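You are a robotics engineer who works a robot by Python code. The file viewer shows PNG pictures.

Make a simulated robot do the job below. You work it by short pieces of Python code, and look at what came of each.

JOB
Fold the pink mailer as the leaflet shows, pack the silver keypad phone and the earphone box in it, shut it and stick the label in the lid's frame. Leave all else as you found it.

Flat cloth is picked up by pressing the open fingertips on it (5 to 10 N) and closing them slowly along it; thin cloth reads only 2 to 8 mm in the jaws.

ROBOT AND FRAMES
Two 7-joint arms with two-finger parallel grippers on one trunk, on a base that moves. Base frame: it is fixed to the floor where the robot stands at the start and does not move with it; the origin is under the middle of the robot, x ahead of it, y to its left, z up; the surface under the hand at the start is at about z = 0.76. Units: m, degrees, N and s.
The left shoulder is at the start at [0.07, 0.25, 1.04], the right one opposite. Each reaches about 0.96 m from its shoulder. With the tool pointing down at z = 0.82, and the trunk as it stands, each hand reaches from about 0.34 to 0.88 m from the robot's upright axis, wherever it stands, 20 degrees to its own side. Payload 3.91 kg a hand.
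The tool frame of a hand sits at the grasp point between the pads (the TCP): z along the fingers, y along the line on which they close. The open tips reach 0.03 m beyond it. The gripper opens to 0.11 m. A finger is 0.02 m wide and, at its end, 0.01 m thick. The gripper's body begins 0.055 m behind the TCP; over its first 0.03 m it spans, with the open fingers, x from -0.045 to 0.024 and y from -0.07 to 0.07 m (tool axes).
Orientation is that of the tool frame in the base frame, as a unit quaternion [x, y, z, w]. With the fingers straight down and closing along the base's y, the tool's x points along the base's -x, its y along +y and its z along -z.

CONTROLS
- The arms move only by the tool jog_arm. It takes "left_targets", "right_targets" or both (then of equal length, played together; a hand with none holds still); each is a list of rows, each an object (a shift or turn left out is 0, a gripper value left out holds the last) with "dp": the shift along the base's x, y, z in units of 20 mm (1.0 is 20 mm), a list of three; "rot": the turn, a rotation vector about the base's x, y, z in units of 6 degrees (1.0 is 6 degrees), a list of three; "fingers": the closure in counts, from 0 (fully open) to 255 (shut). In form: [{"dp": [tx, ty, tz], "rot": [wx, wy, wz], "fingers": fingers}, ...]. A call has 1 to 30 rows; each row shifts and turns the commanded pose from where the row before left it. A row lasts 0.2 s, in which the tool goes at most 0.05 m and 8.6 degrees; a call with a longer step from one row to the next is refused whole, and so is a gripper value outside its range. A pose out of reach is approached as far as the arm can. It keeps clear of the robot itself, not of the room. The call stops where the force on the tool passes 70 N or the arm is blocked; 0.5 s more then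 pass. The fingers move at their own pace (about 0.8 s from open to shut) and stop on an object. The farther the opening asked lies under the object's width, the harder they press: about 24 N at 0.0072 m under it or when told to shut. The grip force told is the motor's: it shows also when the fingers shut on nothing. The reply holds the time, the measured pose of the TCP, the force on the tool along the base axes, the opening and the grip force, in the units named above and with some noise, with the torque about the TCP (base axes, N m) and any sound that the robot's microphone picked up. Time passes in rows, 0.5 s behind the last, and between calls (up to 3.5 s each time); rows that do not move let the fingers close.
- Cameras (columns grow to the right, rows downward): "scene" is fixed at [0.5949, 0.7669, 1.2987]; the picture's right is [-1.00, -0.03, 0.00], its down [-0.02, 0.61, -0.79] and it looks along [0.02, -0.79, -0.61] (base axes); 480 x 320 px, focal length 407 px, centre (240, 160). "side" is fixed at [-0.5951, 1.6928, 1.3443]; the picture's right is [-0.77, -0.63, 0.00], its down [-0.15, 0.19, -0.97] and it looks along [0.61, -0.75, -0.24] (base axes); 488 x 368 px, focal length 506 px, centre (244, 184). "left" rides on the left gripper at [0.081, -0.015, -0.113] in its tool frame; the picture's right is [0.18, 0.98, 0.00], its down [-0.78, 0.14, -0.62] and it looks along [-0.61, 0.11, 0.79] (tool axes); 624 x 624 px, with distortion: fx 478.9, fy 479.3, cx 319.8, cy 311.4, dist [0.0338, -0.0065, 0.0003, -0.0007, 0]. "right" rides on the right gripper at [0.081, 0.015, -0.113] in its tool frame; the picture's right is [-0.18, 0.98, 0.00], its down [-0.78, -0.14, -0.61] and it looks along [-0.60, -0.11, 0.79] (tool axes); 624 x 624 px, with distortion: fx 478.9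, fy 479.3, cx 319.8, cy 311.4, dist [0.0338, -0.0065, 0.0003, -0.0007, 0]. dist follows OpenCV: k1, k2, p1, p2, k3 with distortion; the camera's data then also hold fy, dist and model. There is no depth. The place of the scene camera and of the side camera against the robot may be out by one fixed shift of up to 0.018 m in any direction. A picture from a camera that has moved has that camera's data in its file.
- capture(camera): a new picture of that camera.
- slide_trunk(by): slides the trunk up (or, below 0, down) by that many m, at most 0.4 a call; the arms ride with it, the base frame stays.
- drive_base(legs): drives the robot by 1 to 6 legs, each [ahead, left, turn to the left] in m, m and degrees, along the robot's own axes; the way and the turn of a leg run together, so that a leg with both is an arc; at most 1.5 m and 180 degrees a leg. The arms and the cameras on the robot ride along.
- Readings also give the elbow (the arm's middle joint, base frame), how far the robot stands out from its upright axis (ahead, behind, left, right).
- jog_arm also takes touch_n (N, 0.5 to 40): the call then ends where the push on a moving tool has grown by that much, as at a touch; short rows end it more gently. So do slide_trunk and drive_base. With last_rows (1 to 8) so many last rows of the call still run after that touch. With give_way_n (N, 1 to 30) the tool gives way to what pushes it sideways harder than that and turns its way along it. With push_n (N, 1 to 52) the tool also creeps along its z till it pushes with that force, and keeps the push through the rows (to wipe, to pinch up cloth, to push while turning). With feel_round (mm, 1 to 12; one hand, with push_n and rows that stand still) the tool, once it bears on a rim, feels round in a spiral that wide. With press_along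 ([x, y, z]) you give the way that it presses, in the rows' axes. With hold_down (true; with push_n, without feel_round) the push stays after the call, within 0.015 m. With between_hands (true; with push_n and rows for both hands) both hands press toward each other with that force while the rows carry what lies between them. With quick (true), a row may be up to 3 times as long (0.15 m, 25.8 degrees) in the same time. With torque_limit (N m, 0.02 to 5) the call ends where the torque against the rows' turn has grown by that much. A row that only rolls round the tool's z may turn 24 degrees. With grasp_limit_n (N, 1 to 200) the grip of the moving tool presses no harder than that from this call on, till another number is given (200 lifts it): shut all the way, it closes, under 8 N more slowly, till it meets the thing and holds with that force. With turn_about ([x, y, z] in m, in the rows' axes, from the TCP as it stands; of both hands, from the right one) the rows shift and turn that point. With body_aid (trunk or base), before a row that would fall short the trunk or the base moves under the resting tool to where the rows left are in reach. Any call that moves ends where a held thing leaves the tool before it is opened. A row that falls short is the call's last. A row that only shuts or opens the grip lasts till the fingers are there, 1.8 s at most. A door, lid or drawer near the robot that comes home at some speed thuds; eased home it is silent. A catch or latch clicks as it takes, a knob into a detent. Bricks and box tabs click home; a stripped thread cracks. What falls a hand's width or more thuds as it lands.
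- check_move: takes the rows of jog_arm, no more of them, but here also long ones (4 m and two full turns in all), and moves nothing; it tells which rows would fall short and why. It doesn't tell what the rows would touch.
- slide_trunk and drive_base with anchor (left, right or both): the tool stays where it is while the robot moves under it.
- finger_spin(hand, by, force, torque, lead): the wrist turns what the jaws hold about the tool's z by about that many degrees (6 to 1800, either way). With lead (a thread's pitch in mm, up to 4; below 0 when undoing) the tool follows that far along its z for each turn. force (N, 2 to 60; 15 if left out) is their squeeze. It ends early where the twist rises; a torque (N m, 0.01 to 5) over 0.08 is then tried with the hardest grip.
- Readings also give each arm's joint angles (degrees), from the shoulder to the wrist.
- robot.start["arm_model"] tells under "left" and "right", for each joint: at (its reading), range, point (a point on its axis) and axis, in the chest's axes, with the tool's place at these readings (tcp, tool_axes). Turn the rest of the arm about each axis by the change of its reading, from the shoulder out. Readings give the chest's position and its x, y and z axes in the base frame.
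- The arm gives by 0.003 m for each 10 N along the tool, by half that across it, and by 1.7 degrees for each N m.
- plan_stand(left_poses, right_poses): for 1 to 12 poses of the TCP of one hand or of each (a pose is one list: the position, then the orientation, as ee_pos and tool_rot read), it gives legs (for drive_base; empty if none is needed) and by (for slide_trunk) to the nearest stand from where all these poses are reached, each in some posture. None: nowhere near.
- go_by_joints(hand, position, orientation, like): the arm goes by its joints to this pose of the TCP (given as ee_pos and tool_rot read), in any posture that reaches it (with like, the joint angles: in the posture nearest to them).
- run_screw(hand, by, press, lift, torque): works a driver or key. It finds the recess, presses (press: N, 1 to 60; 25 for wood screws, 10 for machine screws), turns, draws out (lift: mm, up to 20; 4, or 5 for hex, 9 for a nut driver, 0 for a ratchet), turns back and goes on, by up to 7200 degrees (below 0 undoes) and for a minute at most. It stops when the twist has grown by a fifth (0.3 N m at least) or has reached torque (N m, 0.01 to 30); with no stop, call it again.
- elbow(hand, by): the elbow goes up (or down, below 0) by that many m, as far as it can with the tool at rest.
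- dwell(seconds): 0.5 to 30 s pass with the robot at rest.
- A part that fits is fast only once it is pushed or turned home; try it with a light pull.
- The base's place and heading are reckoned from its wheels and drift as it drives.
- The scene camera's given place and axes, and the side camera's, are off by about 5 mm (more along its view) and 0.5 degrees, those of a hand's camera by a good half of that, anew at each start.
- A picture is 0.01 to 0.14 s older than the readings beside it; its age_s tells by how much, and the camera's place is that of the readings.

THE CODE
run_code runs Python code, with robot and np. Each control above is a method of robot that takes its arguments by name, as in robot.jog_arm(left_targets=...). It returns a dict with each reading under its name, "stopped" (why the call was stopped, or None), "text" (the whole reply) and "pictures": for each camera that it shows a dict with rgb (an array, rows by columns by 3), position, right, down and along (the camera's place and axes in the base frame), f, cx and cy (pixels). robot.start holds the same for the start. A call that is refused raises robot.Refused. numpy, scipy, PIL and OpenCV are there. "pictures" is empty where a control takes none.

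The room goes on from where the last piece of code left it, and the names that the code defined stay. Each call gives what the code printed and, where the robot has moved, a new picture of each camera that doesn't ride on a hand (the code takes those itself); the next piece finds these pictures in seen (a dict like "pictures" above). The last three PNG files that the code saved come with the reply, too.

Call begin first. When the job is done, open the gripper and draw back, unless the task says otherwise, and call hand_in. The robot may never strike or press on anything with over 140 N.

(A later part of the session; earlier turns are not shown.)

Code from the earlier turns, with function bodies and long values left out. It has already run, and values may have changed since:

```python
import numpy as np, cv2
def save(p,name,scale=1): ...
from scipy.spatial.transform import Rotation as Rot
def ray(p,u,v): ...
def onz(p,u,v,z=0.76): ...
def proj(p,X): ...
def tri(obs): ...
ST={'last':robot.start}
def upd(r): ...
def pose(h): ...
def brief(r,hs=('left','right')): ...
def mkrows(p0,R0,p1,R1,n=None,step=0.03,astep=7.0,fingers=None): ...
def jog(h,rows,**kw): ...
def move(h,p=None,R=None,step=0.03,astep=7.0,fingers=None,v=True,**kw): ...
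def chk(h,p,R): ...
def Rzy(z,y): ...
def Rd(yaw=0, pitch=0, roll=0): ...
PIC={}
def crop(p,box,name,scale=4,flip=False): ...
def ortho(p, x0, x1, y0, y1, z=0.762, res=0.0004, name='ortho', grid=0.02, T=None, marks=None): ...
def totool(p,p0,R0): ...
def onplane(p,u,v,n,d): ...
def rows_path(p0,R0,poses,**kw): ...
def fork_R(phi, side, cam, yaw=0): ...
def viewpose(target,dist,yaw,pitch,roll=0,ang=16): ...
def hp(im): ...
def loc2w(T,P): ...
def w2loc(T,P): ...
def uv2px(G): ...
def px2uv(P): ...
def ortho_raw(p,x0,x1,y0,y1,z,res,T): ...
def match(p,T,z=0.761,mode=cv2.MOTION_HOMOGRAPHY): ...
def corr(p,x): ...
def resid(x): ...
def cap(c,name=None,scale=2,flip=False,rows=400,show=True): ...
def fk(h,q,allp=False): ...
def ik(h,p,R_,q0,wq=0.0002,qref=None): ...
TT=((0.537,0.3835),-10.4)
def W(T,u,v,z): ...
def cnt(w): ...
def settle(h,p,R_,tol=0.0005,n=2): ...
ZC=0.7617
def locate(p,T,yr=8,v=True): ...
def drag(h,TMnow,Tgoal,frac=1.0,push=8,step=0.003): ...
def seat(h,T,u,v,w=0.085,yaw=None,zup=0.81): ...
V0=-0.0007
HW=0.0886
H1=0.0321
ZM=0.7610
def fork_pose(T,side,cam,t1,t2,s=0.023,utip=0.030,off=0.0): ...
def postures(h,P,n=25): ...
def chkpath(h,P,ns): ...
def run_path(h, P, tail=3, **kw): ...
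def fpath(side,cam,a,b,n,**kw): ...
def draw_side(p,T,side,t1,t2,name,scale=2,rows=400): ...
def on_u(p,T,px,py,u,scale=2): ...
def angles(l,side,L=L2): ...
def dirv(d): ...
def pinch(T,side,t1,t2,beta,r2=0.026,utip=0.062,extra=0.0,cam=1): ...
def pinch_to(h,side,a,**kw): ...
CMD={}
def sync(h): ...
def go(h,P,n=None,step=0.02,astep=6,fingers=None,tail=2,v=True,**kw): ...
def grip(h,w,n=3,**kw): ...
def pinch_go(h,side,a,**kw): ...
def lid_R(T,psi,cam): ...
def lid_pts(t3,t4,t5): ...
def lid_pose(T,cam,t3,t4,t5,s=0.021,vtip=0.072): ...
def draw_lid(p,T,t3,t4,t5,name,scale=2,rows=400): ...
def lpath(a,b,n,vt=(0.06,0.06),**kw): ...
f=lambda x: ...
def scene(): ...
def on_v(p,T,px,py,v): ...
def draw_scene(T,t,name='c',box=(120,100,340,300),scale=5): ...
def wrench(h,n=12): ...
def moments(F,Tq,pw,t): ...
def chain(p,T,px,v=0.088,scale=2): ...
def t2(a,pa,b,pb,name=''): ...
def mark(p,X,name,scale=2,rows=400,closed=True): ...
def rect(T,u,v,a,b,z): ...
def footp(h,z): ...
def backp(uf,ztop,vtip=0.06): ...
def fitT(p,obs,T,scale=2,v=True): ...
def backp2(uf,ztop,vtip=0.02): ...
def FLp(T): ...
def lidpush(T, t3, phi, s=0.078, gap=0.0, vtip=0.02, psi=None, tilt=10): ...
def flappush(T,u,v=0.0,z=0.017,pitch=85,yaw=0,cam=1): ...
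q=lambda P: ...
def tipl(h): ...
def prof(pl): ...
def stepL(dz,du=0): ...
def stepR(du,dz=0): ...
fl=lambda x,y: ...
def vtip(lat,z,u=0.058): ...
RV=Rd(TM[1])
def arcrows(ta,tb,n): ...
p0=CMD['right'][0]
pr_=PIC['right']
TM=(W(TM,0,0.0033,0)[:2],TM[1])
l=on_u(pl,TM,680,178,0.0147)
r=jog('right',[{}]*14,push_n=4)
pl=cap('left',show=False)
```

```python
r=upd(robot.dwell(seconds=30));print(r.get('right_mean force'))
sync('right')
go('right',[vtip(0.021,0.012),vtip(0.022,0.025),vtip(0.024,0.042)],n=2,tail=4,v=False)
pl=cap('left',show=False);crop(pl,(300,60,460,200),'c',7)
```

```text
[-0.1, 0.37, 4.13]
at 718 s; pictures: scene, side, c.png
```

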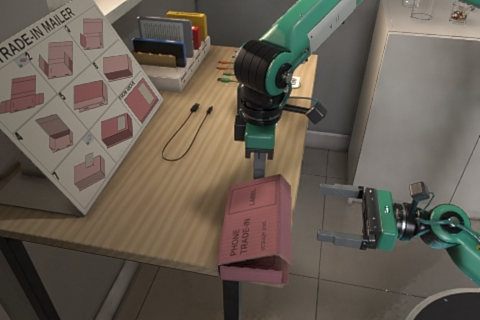

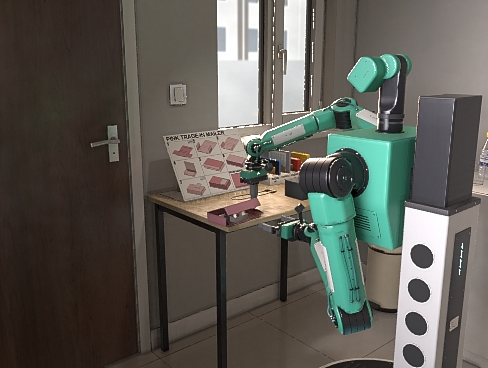

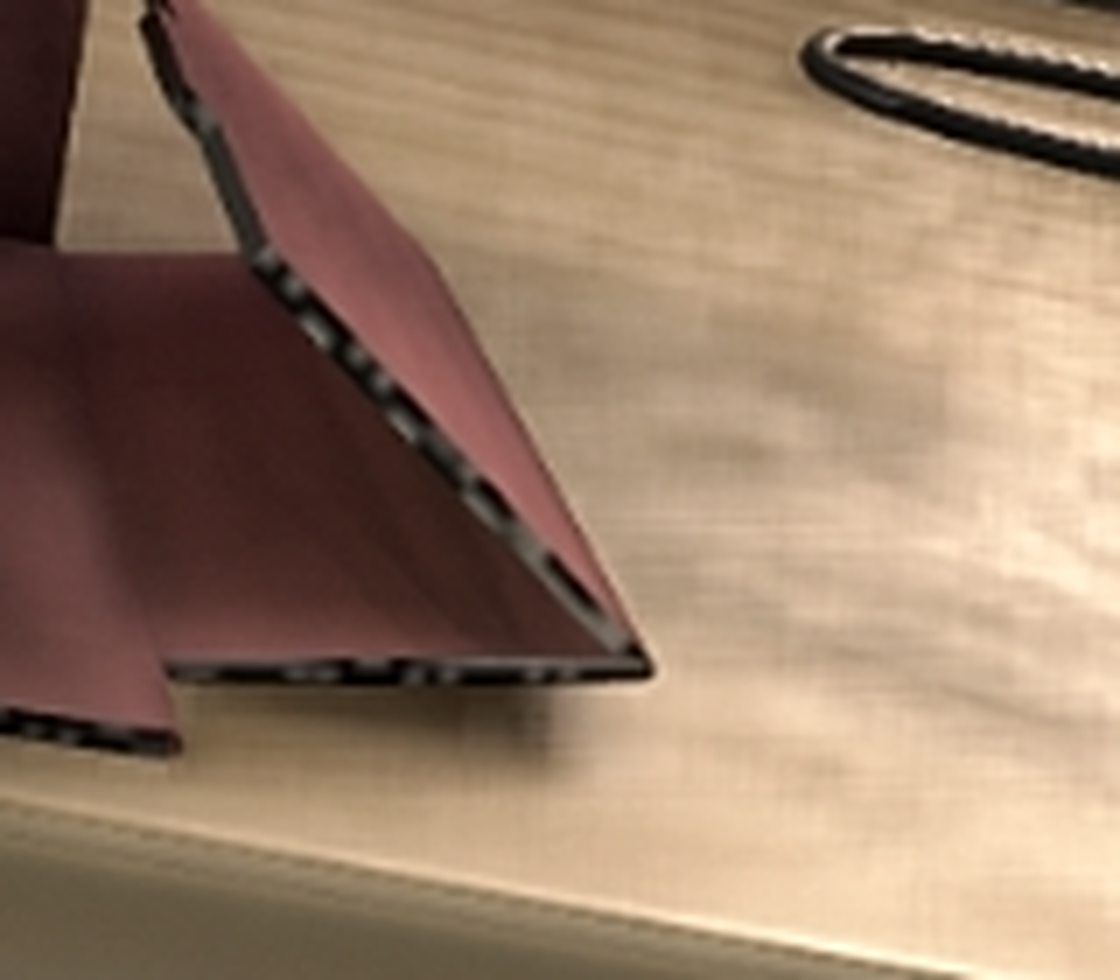

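```python
print(ST['last']['text'][-300:]);print(r['text'][-400:])
pl=cap('left');cap('right');p=draw_scene(TM,(84,76,75))
```

```text
n about the tool's z of: [310.0, -40.0]
trunk travel left (down, up): [-0.478, 0.462]
robot x, y, heading: [-0.0669, 0.3288, -9.3]
stands out: [0.712, 0.29, 0.317, 0.406]
chest position: [-0.0667, 0.3302, 1.0422]
chest axes: [[0.987, -0.1609, -0.0032], [0.1609, 0.987, 0.0005], [0.0031, -0.001, 1.0]]
th: 0.0
right_gripper_force: 6.9
right_joint angles: [103.7, 12.0, -120.6, 77.8, -69.8, 66.9, -127.0]
right_elbow: [0.3285, -0.0527, 1.1236]
trunk travel left (down, up): [-0.475, 0.465]
robot x, y, heading: [-0.0669, 0.3288, -9.3]
stands out: [0.712, 0.29, 0.317, 0.401]
chest position: [-0.067, 0.3301, 1.0422]
chest axes: [[0.987, -0.1609, -0.0029], [0.1609, 0.987, 0.0006], [0.0028, -0.001, 1.0]]
at 718 s; pictures: left.png, right.png, c.png
```

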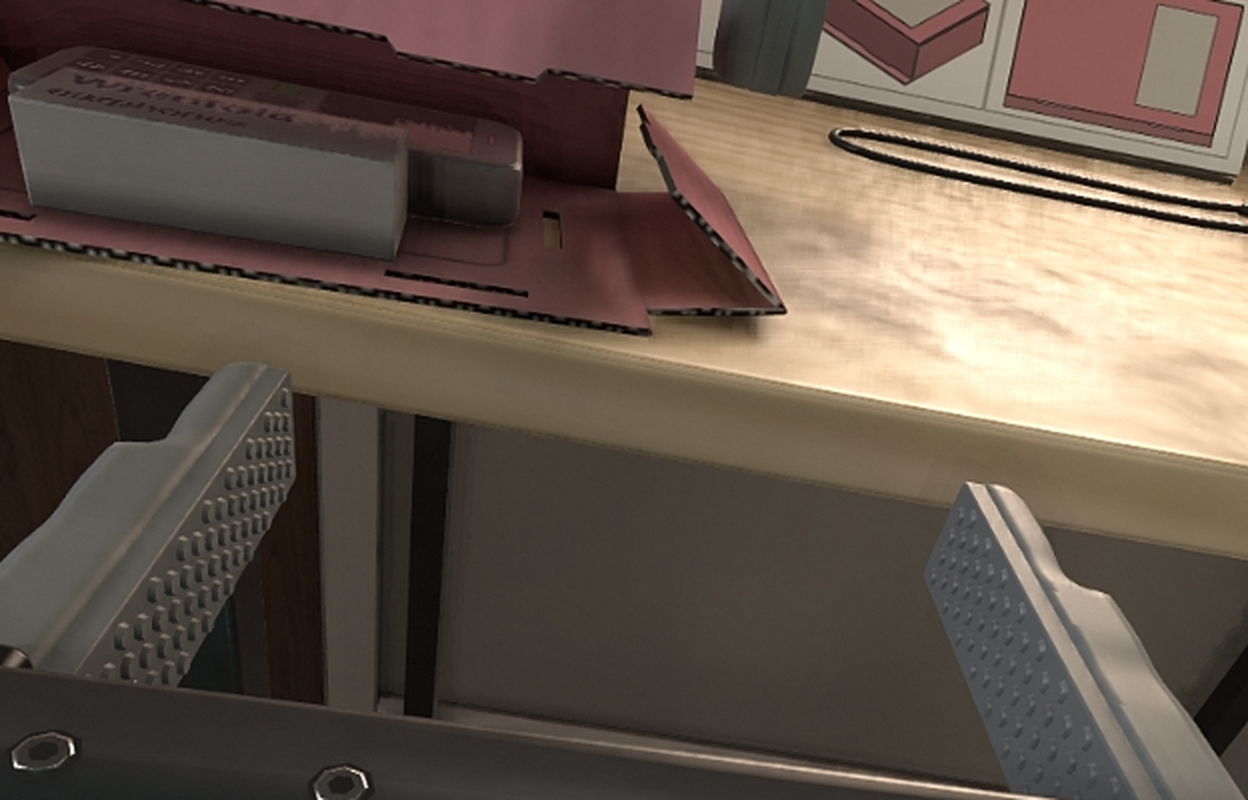

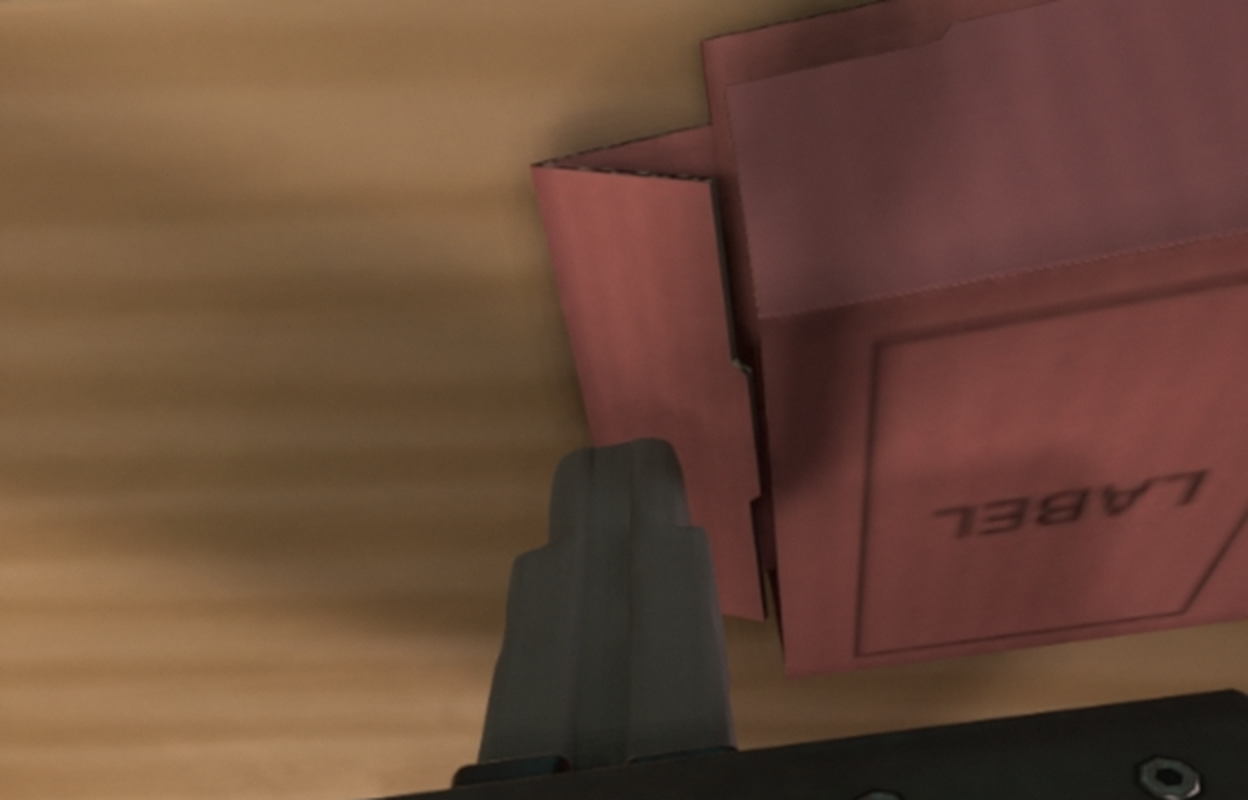

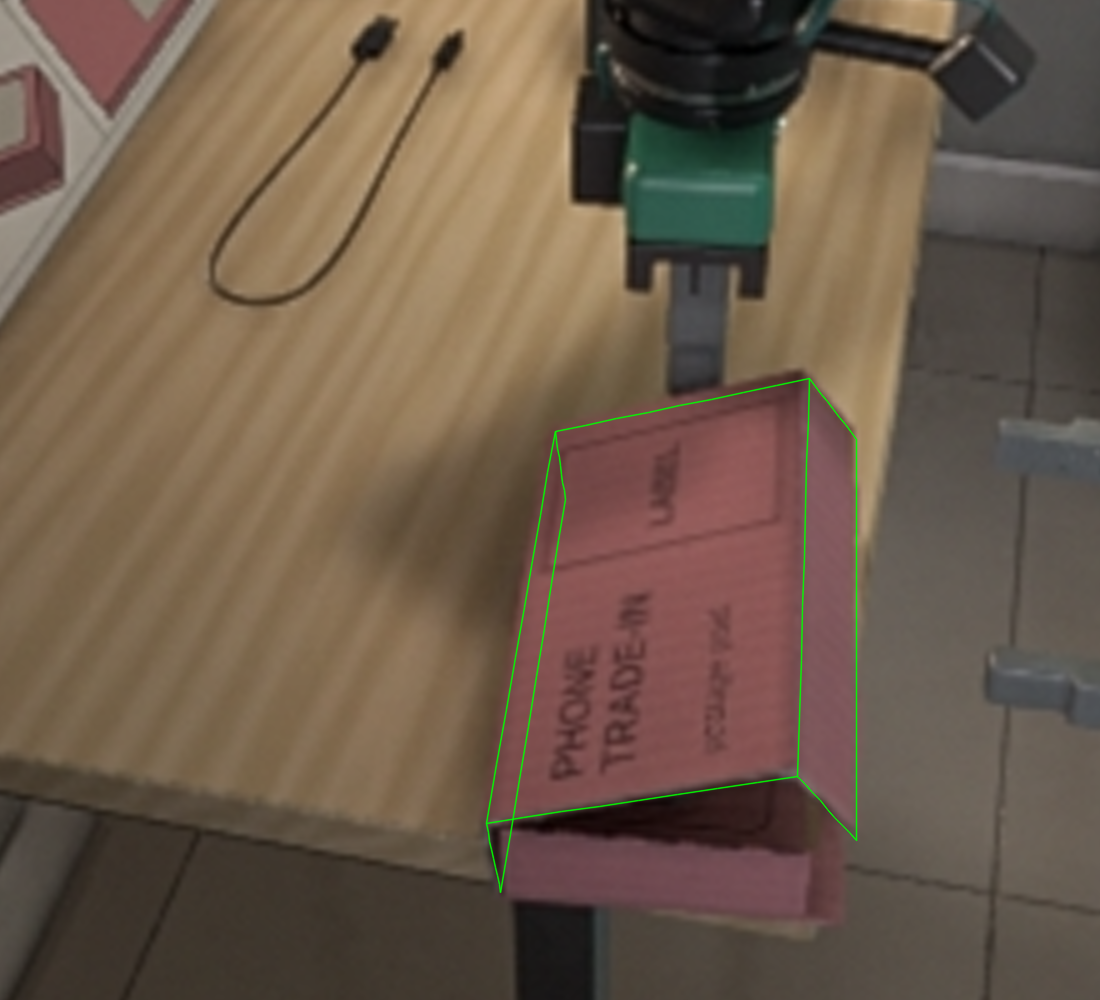

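```python
pl=PIC['left']
print(on_u(pl,TM,784,310,0.0115),on_u(pl,TM,650,312,0.0115));l=on_u(pl,TM,674,194,0.0147);print(angles(l,-1))
RT=Rd(TM[1],0,10)
def stip(lat,z,u=0.058):  # inner face of the tilted finger touches (lat,z) 5 mm above its tip
    return (W(TM,u,V0-HW-lat,ZM+z)-RT.apply([0,0.009,0.025]),RT)
print(RT.apply([0,1,0]))
go('right',[stip(0.042,0.04),stip(0.039,0.016)],step=0.01,tail=3,v=False)
go('right',stip(0.036,0.0085),n=3,tail=4)
pl=cap('left',show=False);crop(pl,(300,60,460,200),'c',7)
p_,R_=pose('right');print(w2loc(TM,p_+R_.apply([0,0.009,0.025]))-[0,V0-HW,ZM])
```

```text
[ 0.0115 -0.1199  0.0057] [ 0.0115 -0.0902  0.0008]
[ 10.7 136.8]
[0.0662 0.9826 0.1736]
t=721.9 stopped=None
 right: p=[0.572, 0.161, 0.7918] z=[ 0.015  0.171 -0.985] y=[0.063 0.983 0.172] F=[0.3, 0.1, 1.3] T=[-0.06, -0.02, 0.0] w=0.0 g=6.5
 right joints allow a turn about the tool's z of: [320.0, -40.0]
  off by [ 0.9 -1.7 -0.8] [-0.1 -0.2  0.2] meanF [0.8, -0.33, 1.59]
[[ 0.0591 -0.0377  0.0077]]
at 722 s; pictures: scene, side, c.png
```

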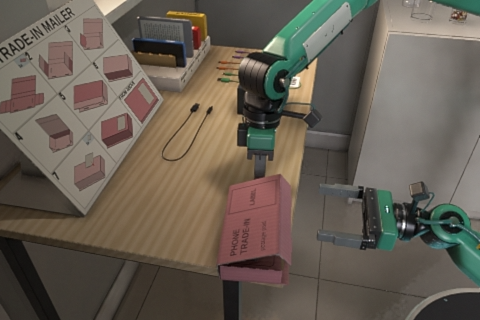

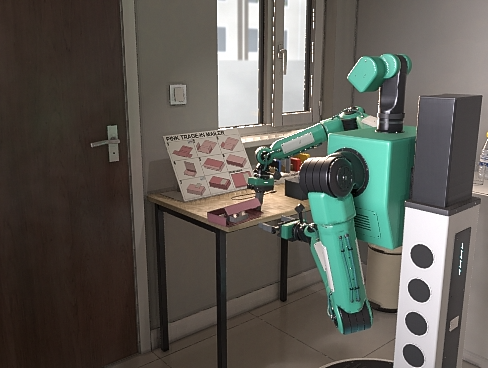

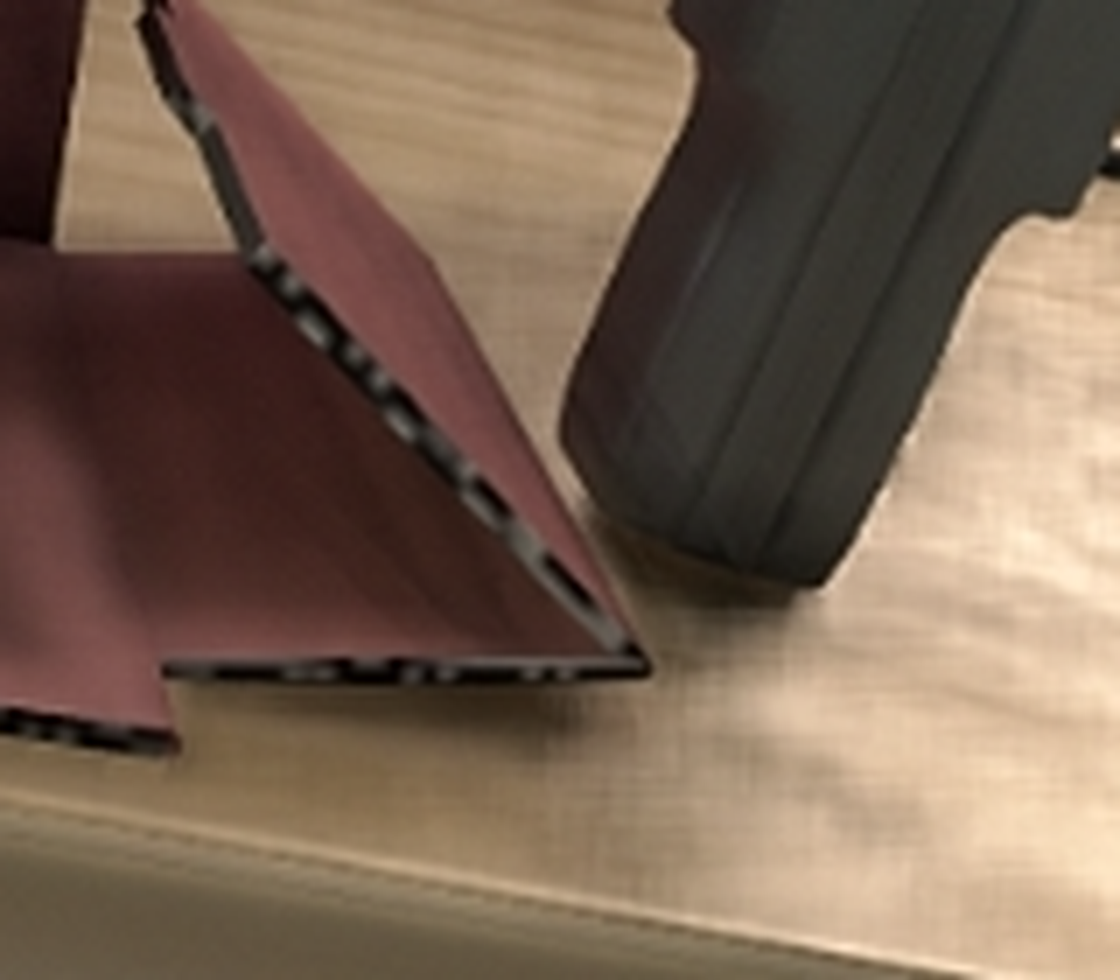

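```python
def stip(lat,z,roll=0,u=0.058):
    RT=Rd(TM[1],0,roll)
    return (W(TM,u,V0-HW-lat,ZM+z)-RT.apply([0,0.009,0.025]),RT)
def sp():
    p_,R_=pose('right');return w2loc(TM,p_+R_.apply([0,0.009,0.025]))[0]-[0,V0-HW,ZM]
go('right',stip(0.036,0.010,4),n=2,tail=1,v=False)
go('right',stip(0.034,0.0068),n=3,tail=4);print(sp())
go('right',stip(0.029,0.0068),n=4,tail=3,v=False);print(sp(),ST['last']['right_mean force'])
pl=cap('left',show=False);crop(pl,(300,60,460,200),'a',6)
P=[stip(H1*np.cos(np.radians(t))+0.0005-0.003-(t-11)/70*0.004,H1*np.sin(np.radians(t))+0.001,roll=(t-11)/7) for t in np.arange(14,45,3)]
go('right',P,step=0.01,tail=3,v=False);print(sp(),ST['last']['right_mean force'])
pl=cap('left',show=False);crop(pl,(300,60,460,200),'c',6)
```

```text
t=724.2 stopped=None
 right: p=[0.5717, 0.1687, 0.7906] z=[ 0.004 -0.    -1.   ] y=[0.062 0.998 0.   ] F=[0.6, 0.2, -0.7] T=[-0.02, 0.01, 0.02] w=0.0 g=6.5
 right joints allow a turn about the tool's z of: [310.0, -40.0]
  off by [ 0.2 -0.2 -2.2] [-0.  -0.2  0.3] meanF [-0.02, -0.32, -0.22]
[ 0.0583 -0.0342  0.0046]
[ 0.0586 -0.0296  0.0051] [0.0, -0.49, 0.37]
[ 0.0588 -0.0206  0.0209] [-0.17, -0.17, -0.04]
at 729 s; pictures: scene, side, a.png, c.png
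```

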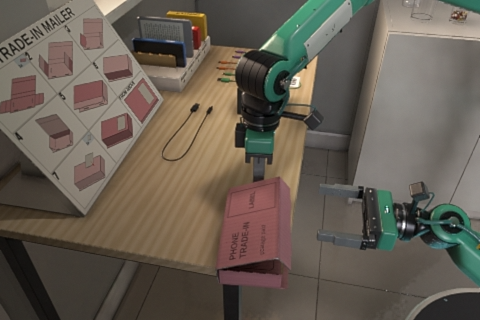

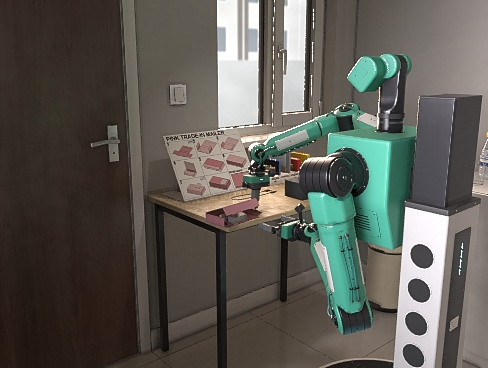

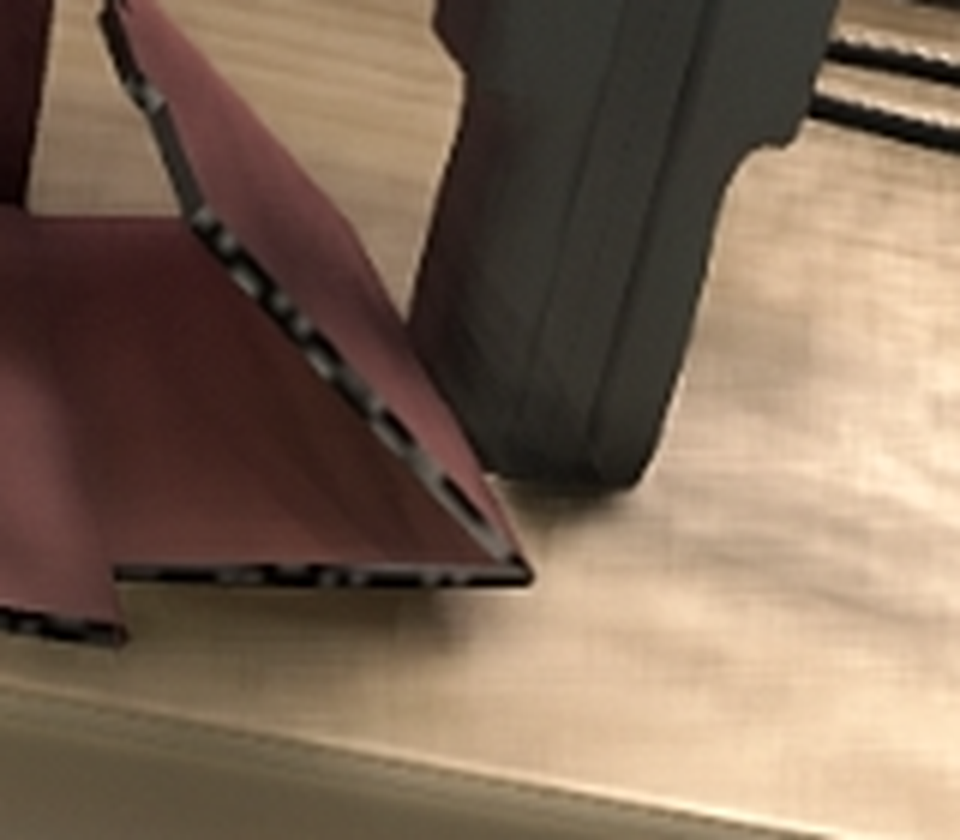

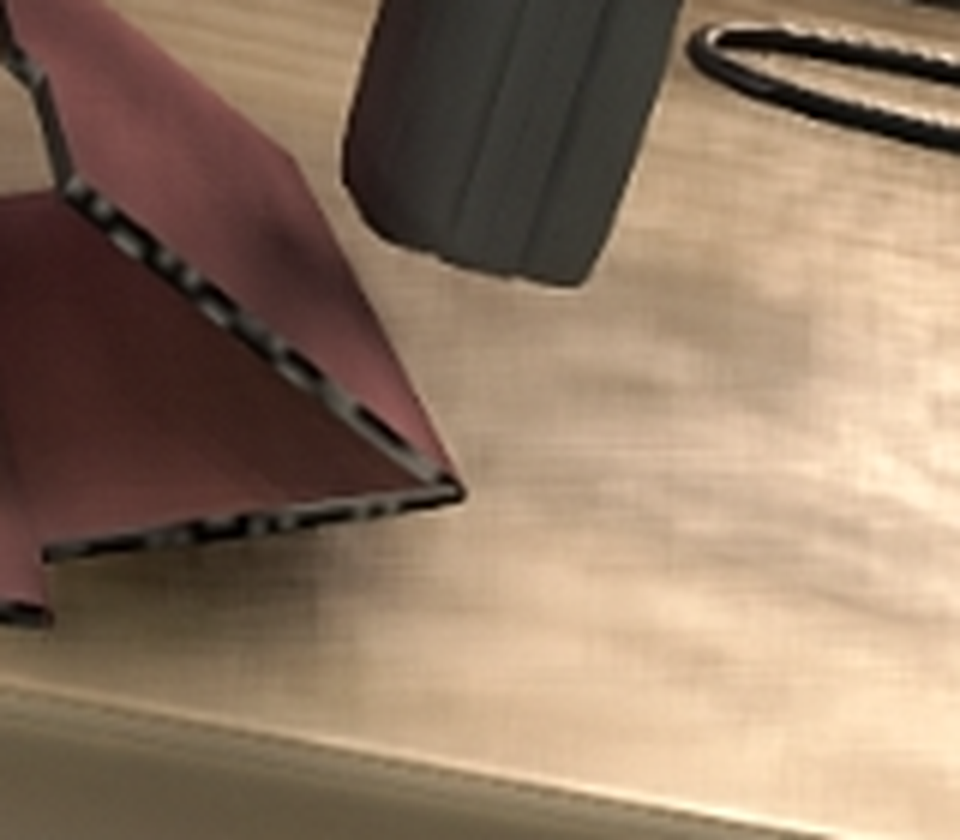

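```python
go('right',stip(0.045,0.10,10),step=0.02,v=False)
def scoop(lat,z,roll=45,u=0.055):
    R_=Rd(TM[1],0,roll)
    return (W(TM,u,V0-HW-lat,ZM+z)-R_.apply([0,-0.055,0.03]),R_)
chkpath('right',[scoop(0.06,0.07),scoop(0.045,0.007),scoop(0.005,0.028)],[8,3,3])
pl=cap('left',show=False);mark(pl,FLp(TM),'left');cap('right')
```

```text
14 every row is in reach
at 730 s; pictures: scene, side, left.png, right.png
```

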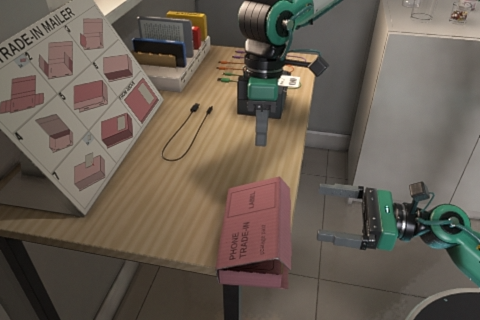

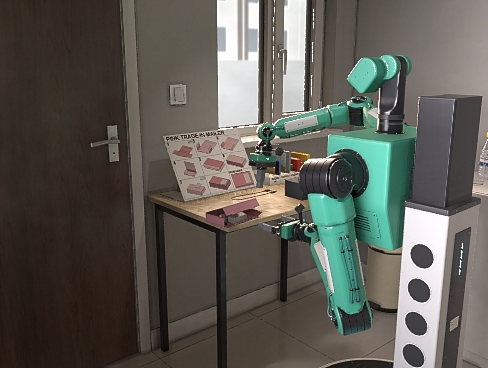

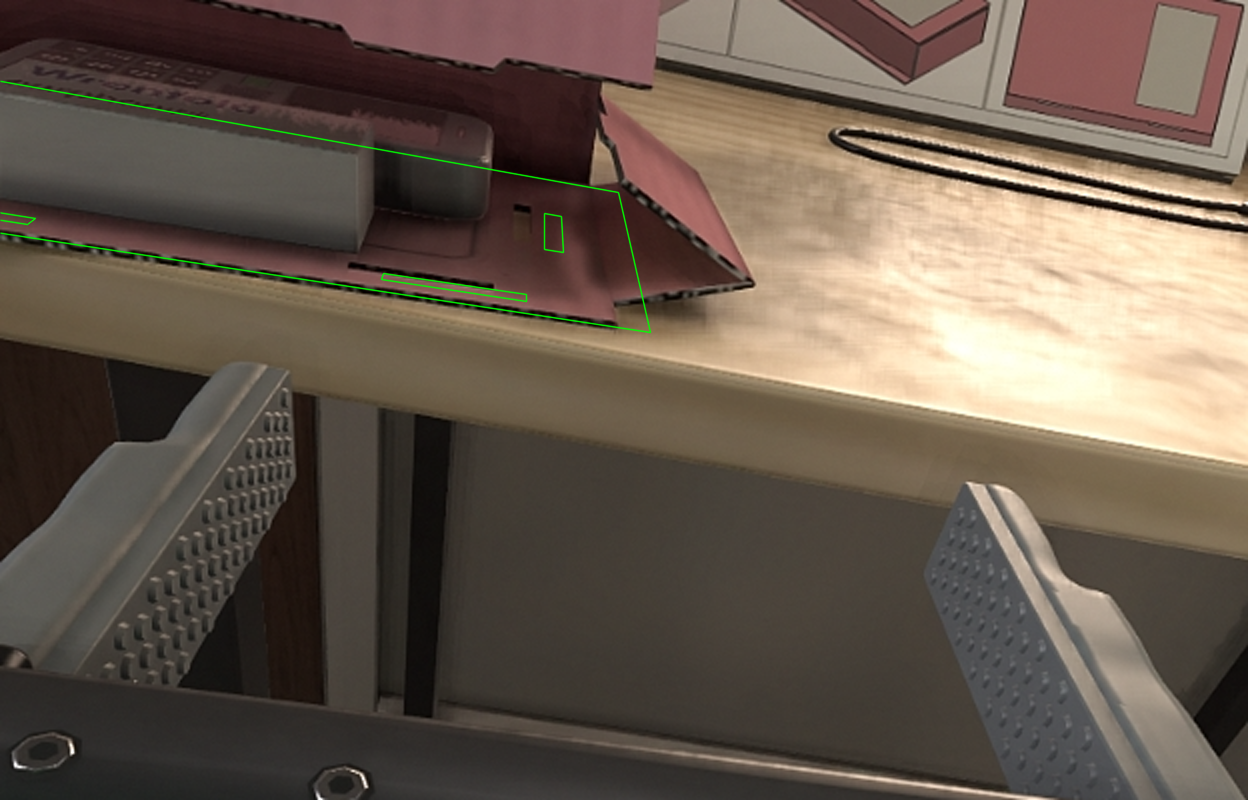

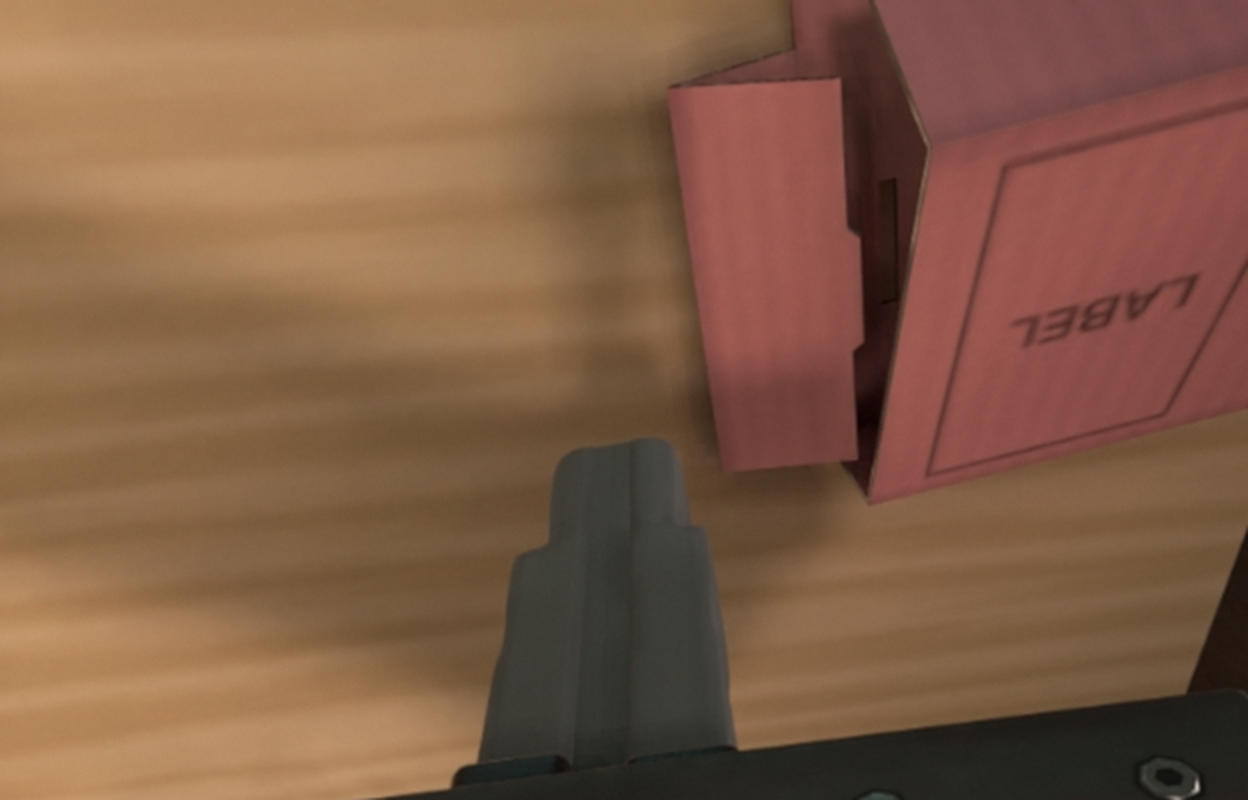

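```python
Tn=fitT(pl,[((0,V0-HW,ZM),(617,322)),((0.1065,V0-HW,ZM),(590,185)),((0.009,-0.033,ZC),(348,265)),((0.009,-0.063,ZC),(493,286))],TM)
Tn2=fitT(PIC['right'],[((0.0115,V0-HW,ZM),(794,48)),((0.043,-0.0715,ZC),(879,181)),((0.043,-0.067,ZC),(896,179)),((0.073,-0.067,ZC),(899,300))],TM)
TM=((np.array(Tn[0])+np.array(Tn2[0]))/2,(Tn[1]+Tn2[1])/2);print(TM)
eu=np.array([np.cos(np.radians(TM[1])),np.sin(np.radians(TM[1])),0]);ev=np.array([-eu[1],eu[0],0])
print(angles(on_u(pl,TM,620,181,0.0147),-1),on_u(pl,TM,752,284,0.0115))
grip('right',0.11,n=5,grasp_limit_n=200)
go('right',[scoop(0.06,0.07),scoop(0.045,0.02)],step=0.02,tail=3,v=False)
go('right',scoop(0.038,0.0085),n=3,tail=4)
def sp():
    p_,R_=pose('right');return w2loc(TM,p_+R_.apply([0,-0.055,0.03]))[0]-[0,V0-HW,ZM]
print(sp(),ST['last']['right_elbow'])
pl=cap('left',show=False);crop(pl,(280,40,480,200),'c',5)
```

```text
fit [ 0.5261  0.3116 -3.1285] [-0.7  0.3 -0.2  0.3  0.5 -0.2  0.2  0.1] moved [0.0031 0.007 ] 0.7246072316598666
fit [ 0.5239  0.3114 -3.2347] [ 0.2  0.2 -0.3  0.4  0.2 -0.9 -0.1  0.3] moved [0.0009 0.0067] 0.6183624885769325
(array([0.525 , 0.3115]), np.float64(-3.181599641160901))
[ 19.8 137.1] [ 0.0115 -0.1193  0.0091]
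t=732.1 stopped=None
 right: p=[0.5712, 0.1518, 0.8827] z=[ 0.009  0.171 -0.985] y=[0.063 0.983 0.171] F=[-0.4, 0.2, 0.3] T=[0.03, 0.03, -0.03] w=0.1099 g=0.0
 right joints allow a turn about the tool's z of: [320.0, -40.0]
t=736.1 stopped=None
 right: p=[0.5751, 0.1971, 0.828] z=[ 0.043  0.705 -0.708] y=[0.036 0.707 0.706] F=[-1.0, -0.1, 0.4] T=[0.01, 0.02, 0.01] w=0.1099 g=0.1
 right joints allow a turn about the tool's z of: [360.0, -20.0]
  off by [ 1.3 -1.9 -1.6] [-0.1 -0.3 -0. ] meanF [0.17, -0.46, -0.5]
[ 0.0567 -0.0399  0.0069] [0.28, -0.1635, 1.0323]
at 736 s; pictures: scene, side, c.png
```

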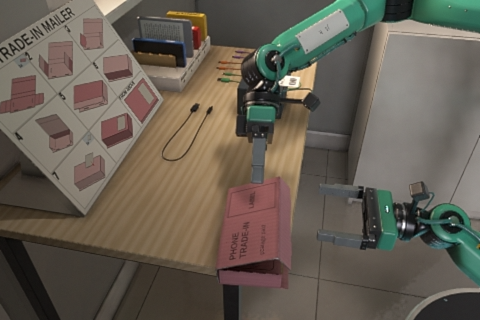

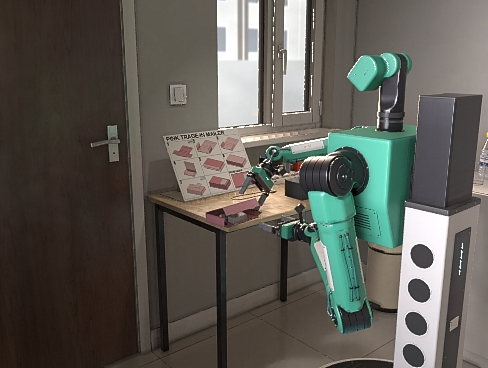

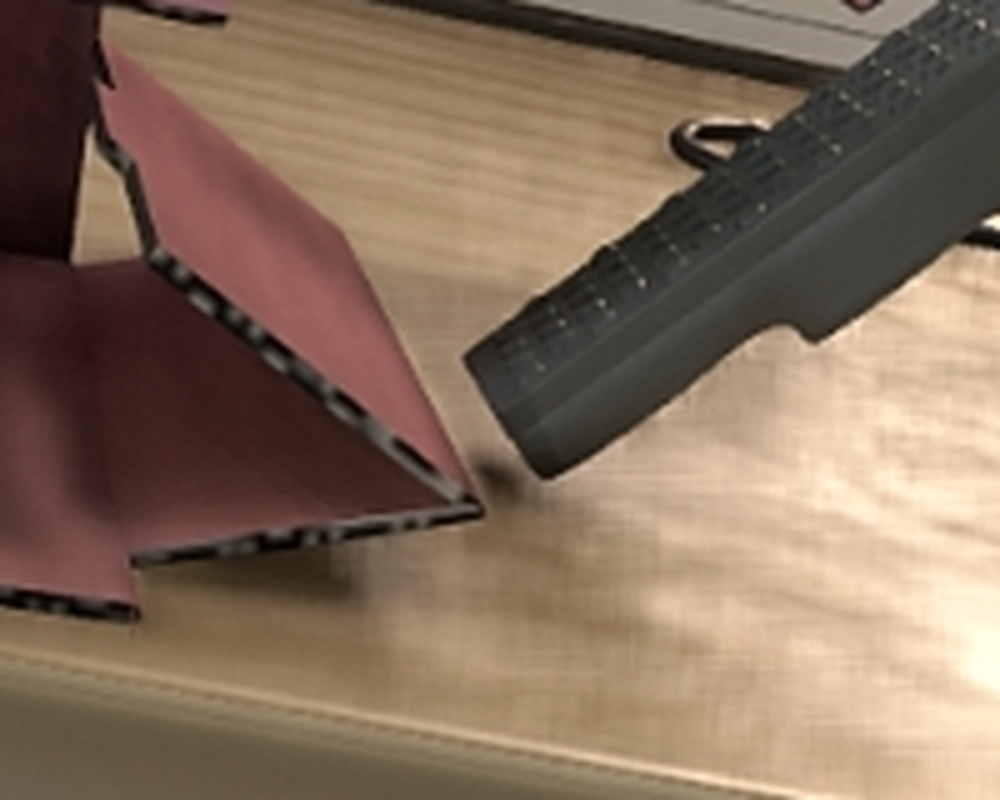

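```python
go('right',scoop(0.034,0.0075),n=2,tail=2,v=False);print(sp(),ST['last']['right_mean force'])
go('right',scoop(0.0255,0.0078),n=5,tail=3,v=False);print(sp(),ST['last']['right_mean force'])
pl=cap('left',show=False);crop(pl,(280,40,480,200),'a',4)
P=[scoop(0.026*np.cos(np.radians(t)),0.026*np.sin(np.radians(t))) for t in np.arange(21,51,3)]
go('right',P,step=0.01,tail=3,v=False);print(sp(),ST['last']['right_mean force'])
pl=cap('left',show=False);crop(pl,(280,40,480,200),'c',4)
```

```text
[ 0.0561 -0.0343  0.0079] [-0.31, 0.36, -0.55]
[ 0.0571 -0.0288  0.0062] [0.06, -2.49, 2.11]
[ 0.0563 -0.0184  0.0181] [0.12, 0.31, -0.85]
at 741 s; pictures: scene, side, a.png, c.png
```

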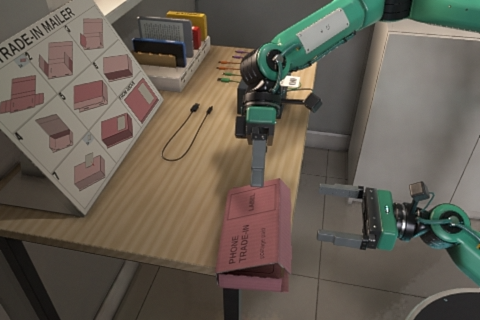

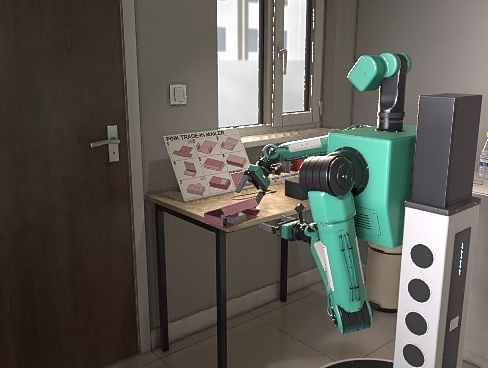

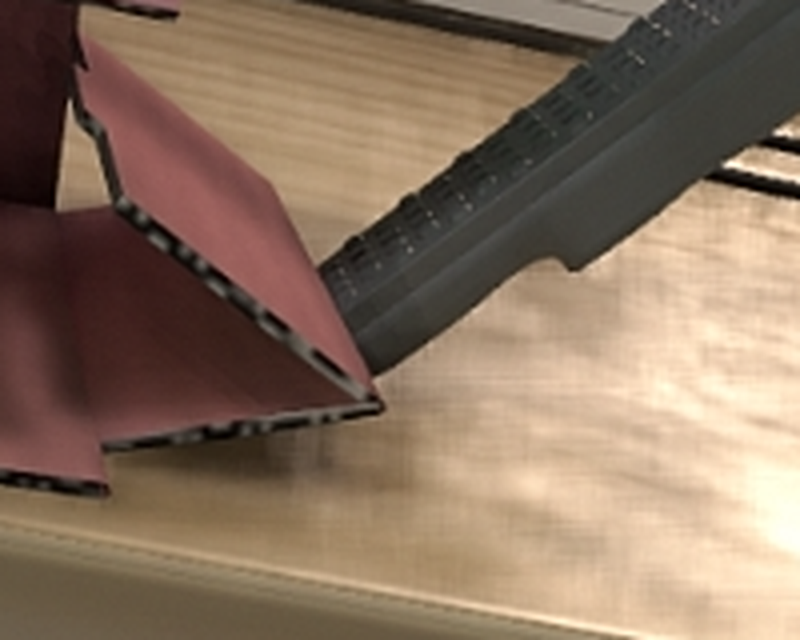

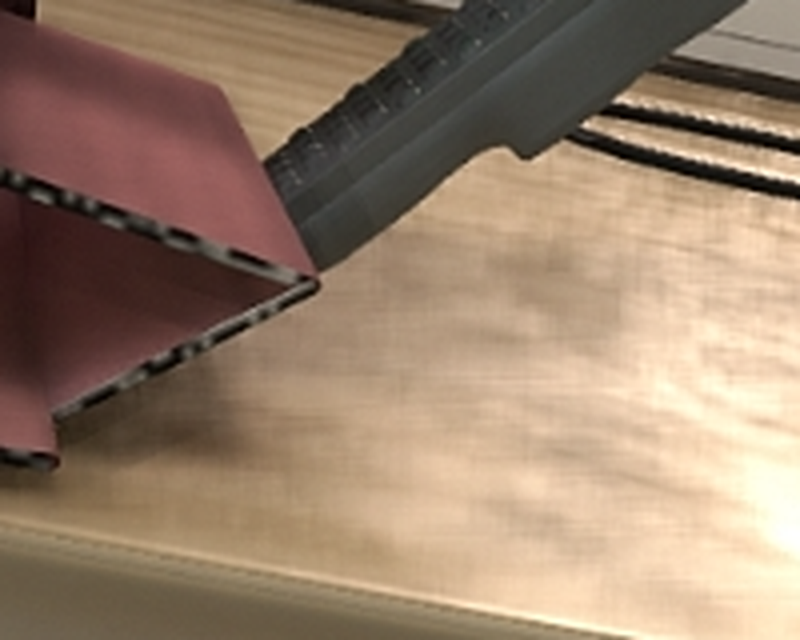

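```python
go('right',scoop(0.021,0.0135),n=3,tail=3,v=False);print(sp(),ST['last']['right_mean force'])
pl=cap('left',show=False);mark(pl,FLp(TM),'a')
def holdL(u,v,z,pitch=60,yaw=-30,roll=90):
    zz=np.array([np.sin(np.radians(pitch)),0,-np.cos(np.radians(pitch))])
    R_=Rot.from_euler('z',TM[1]+yaw,degrees=True)*Rzy(zz,[0,-1,0])*Rot.from_euler('z',roll,degrees=True)
    return W(TM,u,v,ZM+z)-R_.apply([0,0,0.03]),R_
for roll in (0,-90,90):
    h=holdL(-0.04,0.035,0.04,roll=roll);print(roll,h[1].apply([1,0,0]),end=' ');chkpath('left',[h,holdL(0.008,0.02,0.01,roll=roll)],[14,3])
print(ST['last']['left_joint angles'])
```

```text
[ 0.0561 -0.022   0.0129] [-0.26, -0.17, -0.09]
0 [ 0.4185 -0.2736  0.866 ] 17 every row is in reach
-90 [0.5473 0.8369 0.    ] 17 every row is in reach
90 [-0.5473 -0.8369  0.    ] 17 every row is in reach
[-9.3, -8.8, -37.9, 111.9, -76.9, -37.4, -122.4]
at 743 s; pictures: scene, side, a.png
```

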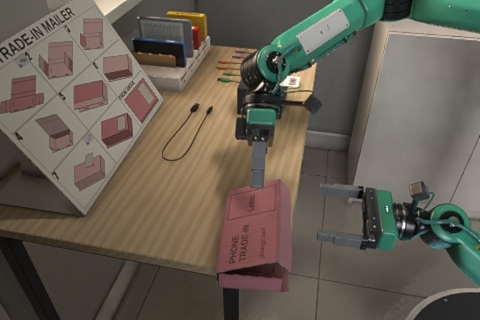

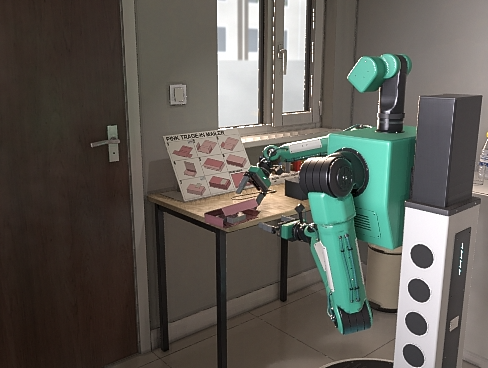

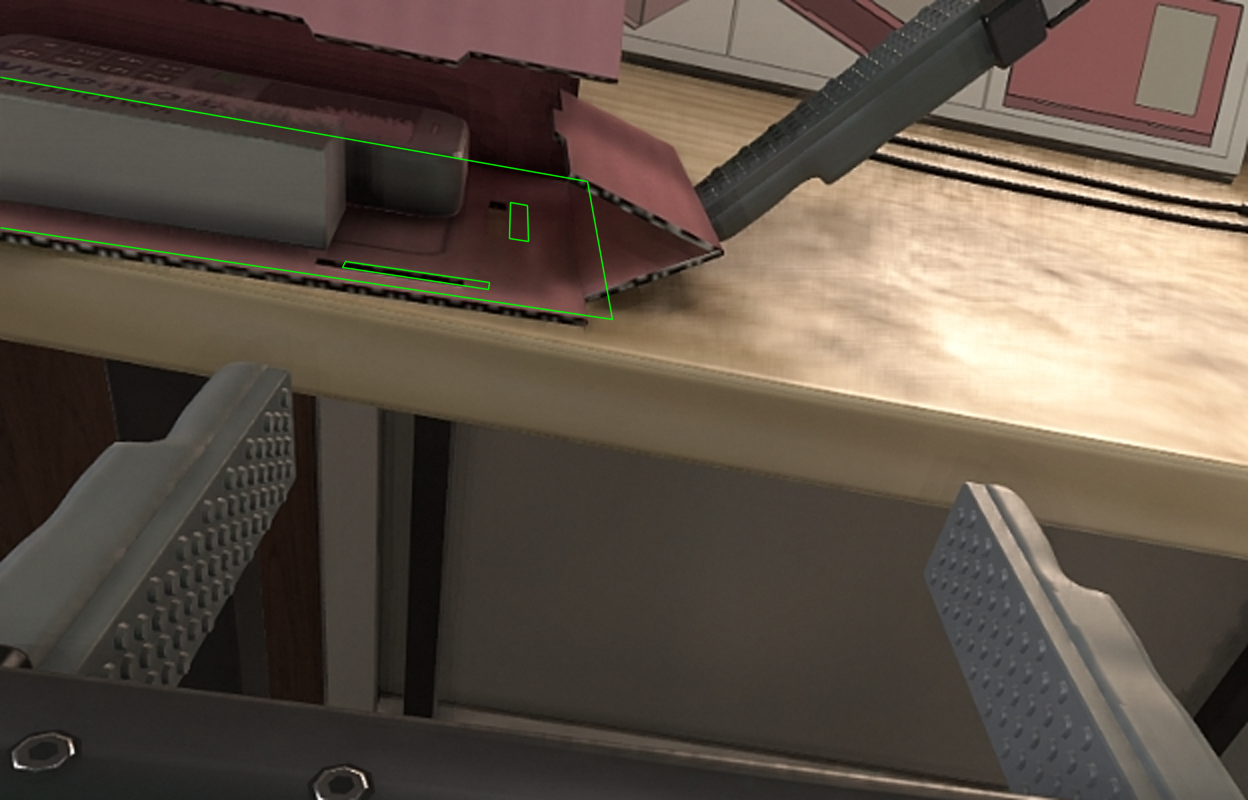

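```python
Tn=fitT(pl,[((0,V0-HW,ZM),(586,323)),((0.009,-0.033,ZC),(316,262)),((0.009,-0.063,ZC),(462,282)),((0.073,-0.0693,ZC),(497,203))],TM)
TM=(np.array(Tn[0])-0.001*eu[:2],Tn[1])
def axes():
    global eu,ev
    eu=np.array([np.cos(np.radians(TM[1])),np.sin(np.radians(TM[1])),0]);ev=np.array([-eu[1],eu[0],0])
axes();print(TM,[np.round(w2loc(TT,W(TM,u,v,0))[0,:2],4) for u,v in [(0,0.088),(0,-0.089),(0.1065,0.088)]])
go('right',[scoop(0.04,0.012),scoop(0.085,0.05)],step=0.015,v=False)
h=holdL(-0.025,0.0,0.02,pitch=68,yaw=0,roll=0)
go('left',[(CMD['left'][0]+[0,0,0.02],None),h],step=0.02,fingers=cnt(0.088),tail=4)
pl=cap('left',show=False);mark(pl,FLp(TM),'left')
```

```text
fit [ 0.5238  0.317  -3.0581] [ 0.2 -0.9 -0.7  0.1  0.2  1.1  0.4 -0.8] moved [-0.0015  0.0054] 0.1234810021630266
(array([0.5228, 0.3171]), np.float64(-3.0581186389978745)) [array([-0.0133,  0.0194]), array([ 0.0094, -0.1562]), array([0.0924, 0.033 ])]
t=746.5 stopped=None
 left: p=[0.4686, 0.3174, 0.7934] z=[ 0.927 -0.045 -0.372] y=[-0.05  -0.999 -0.005] F=[0.4, 0.2, -1.1] T=[0.03, 0.02, 0.0] w=0.0878 g=0.0
 left joints allow a turn about the tool's z of: [150.0, -10.0]
  off by [-1.4 -2.5  1.2] [ 0.3 -0.2  0.2] meanF [0.09, 0.34, -0.1]
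at 747 s; pictures: scene, side, left.png
```

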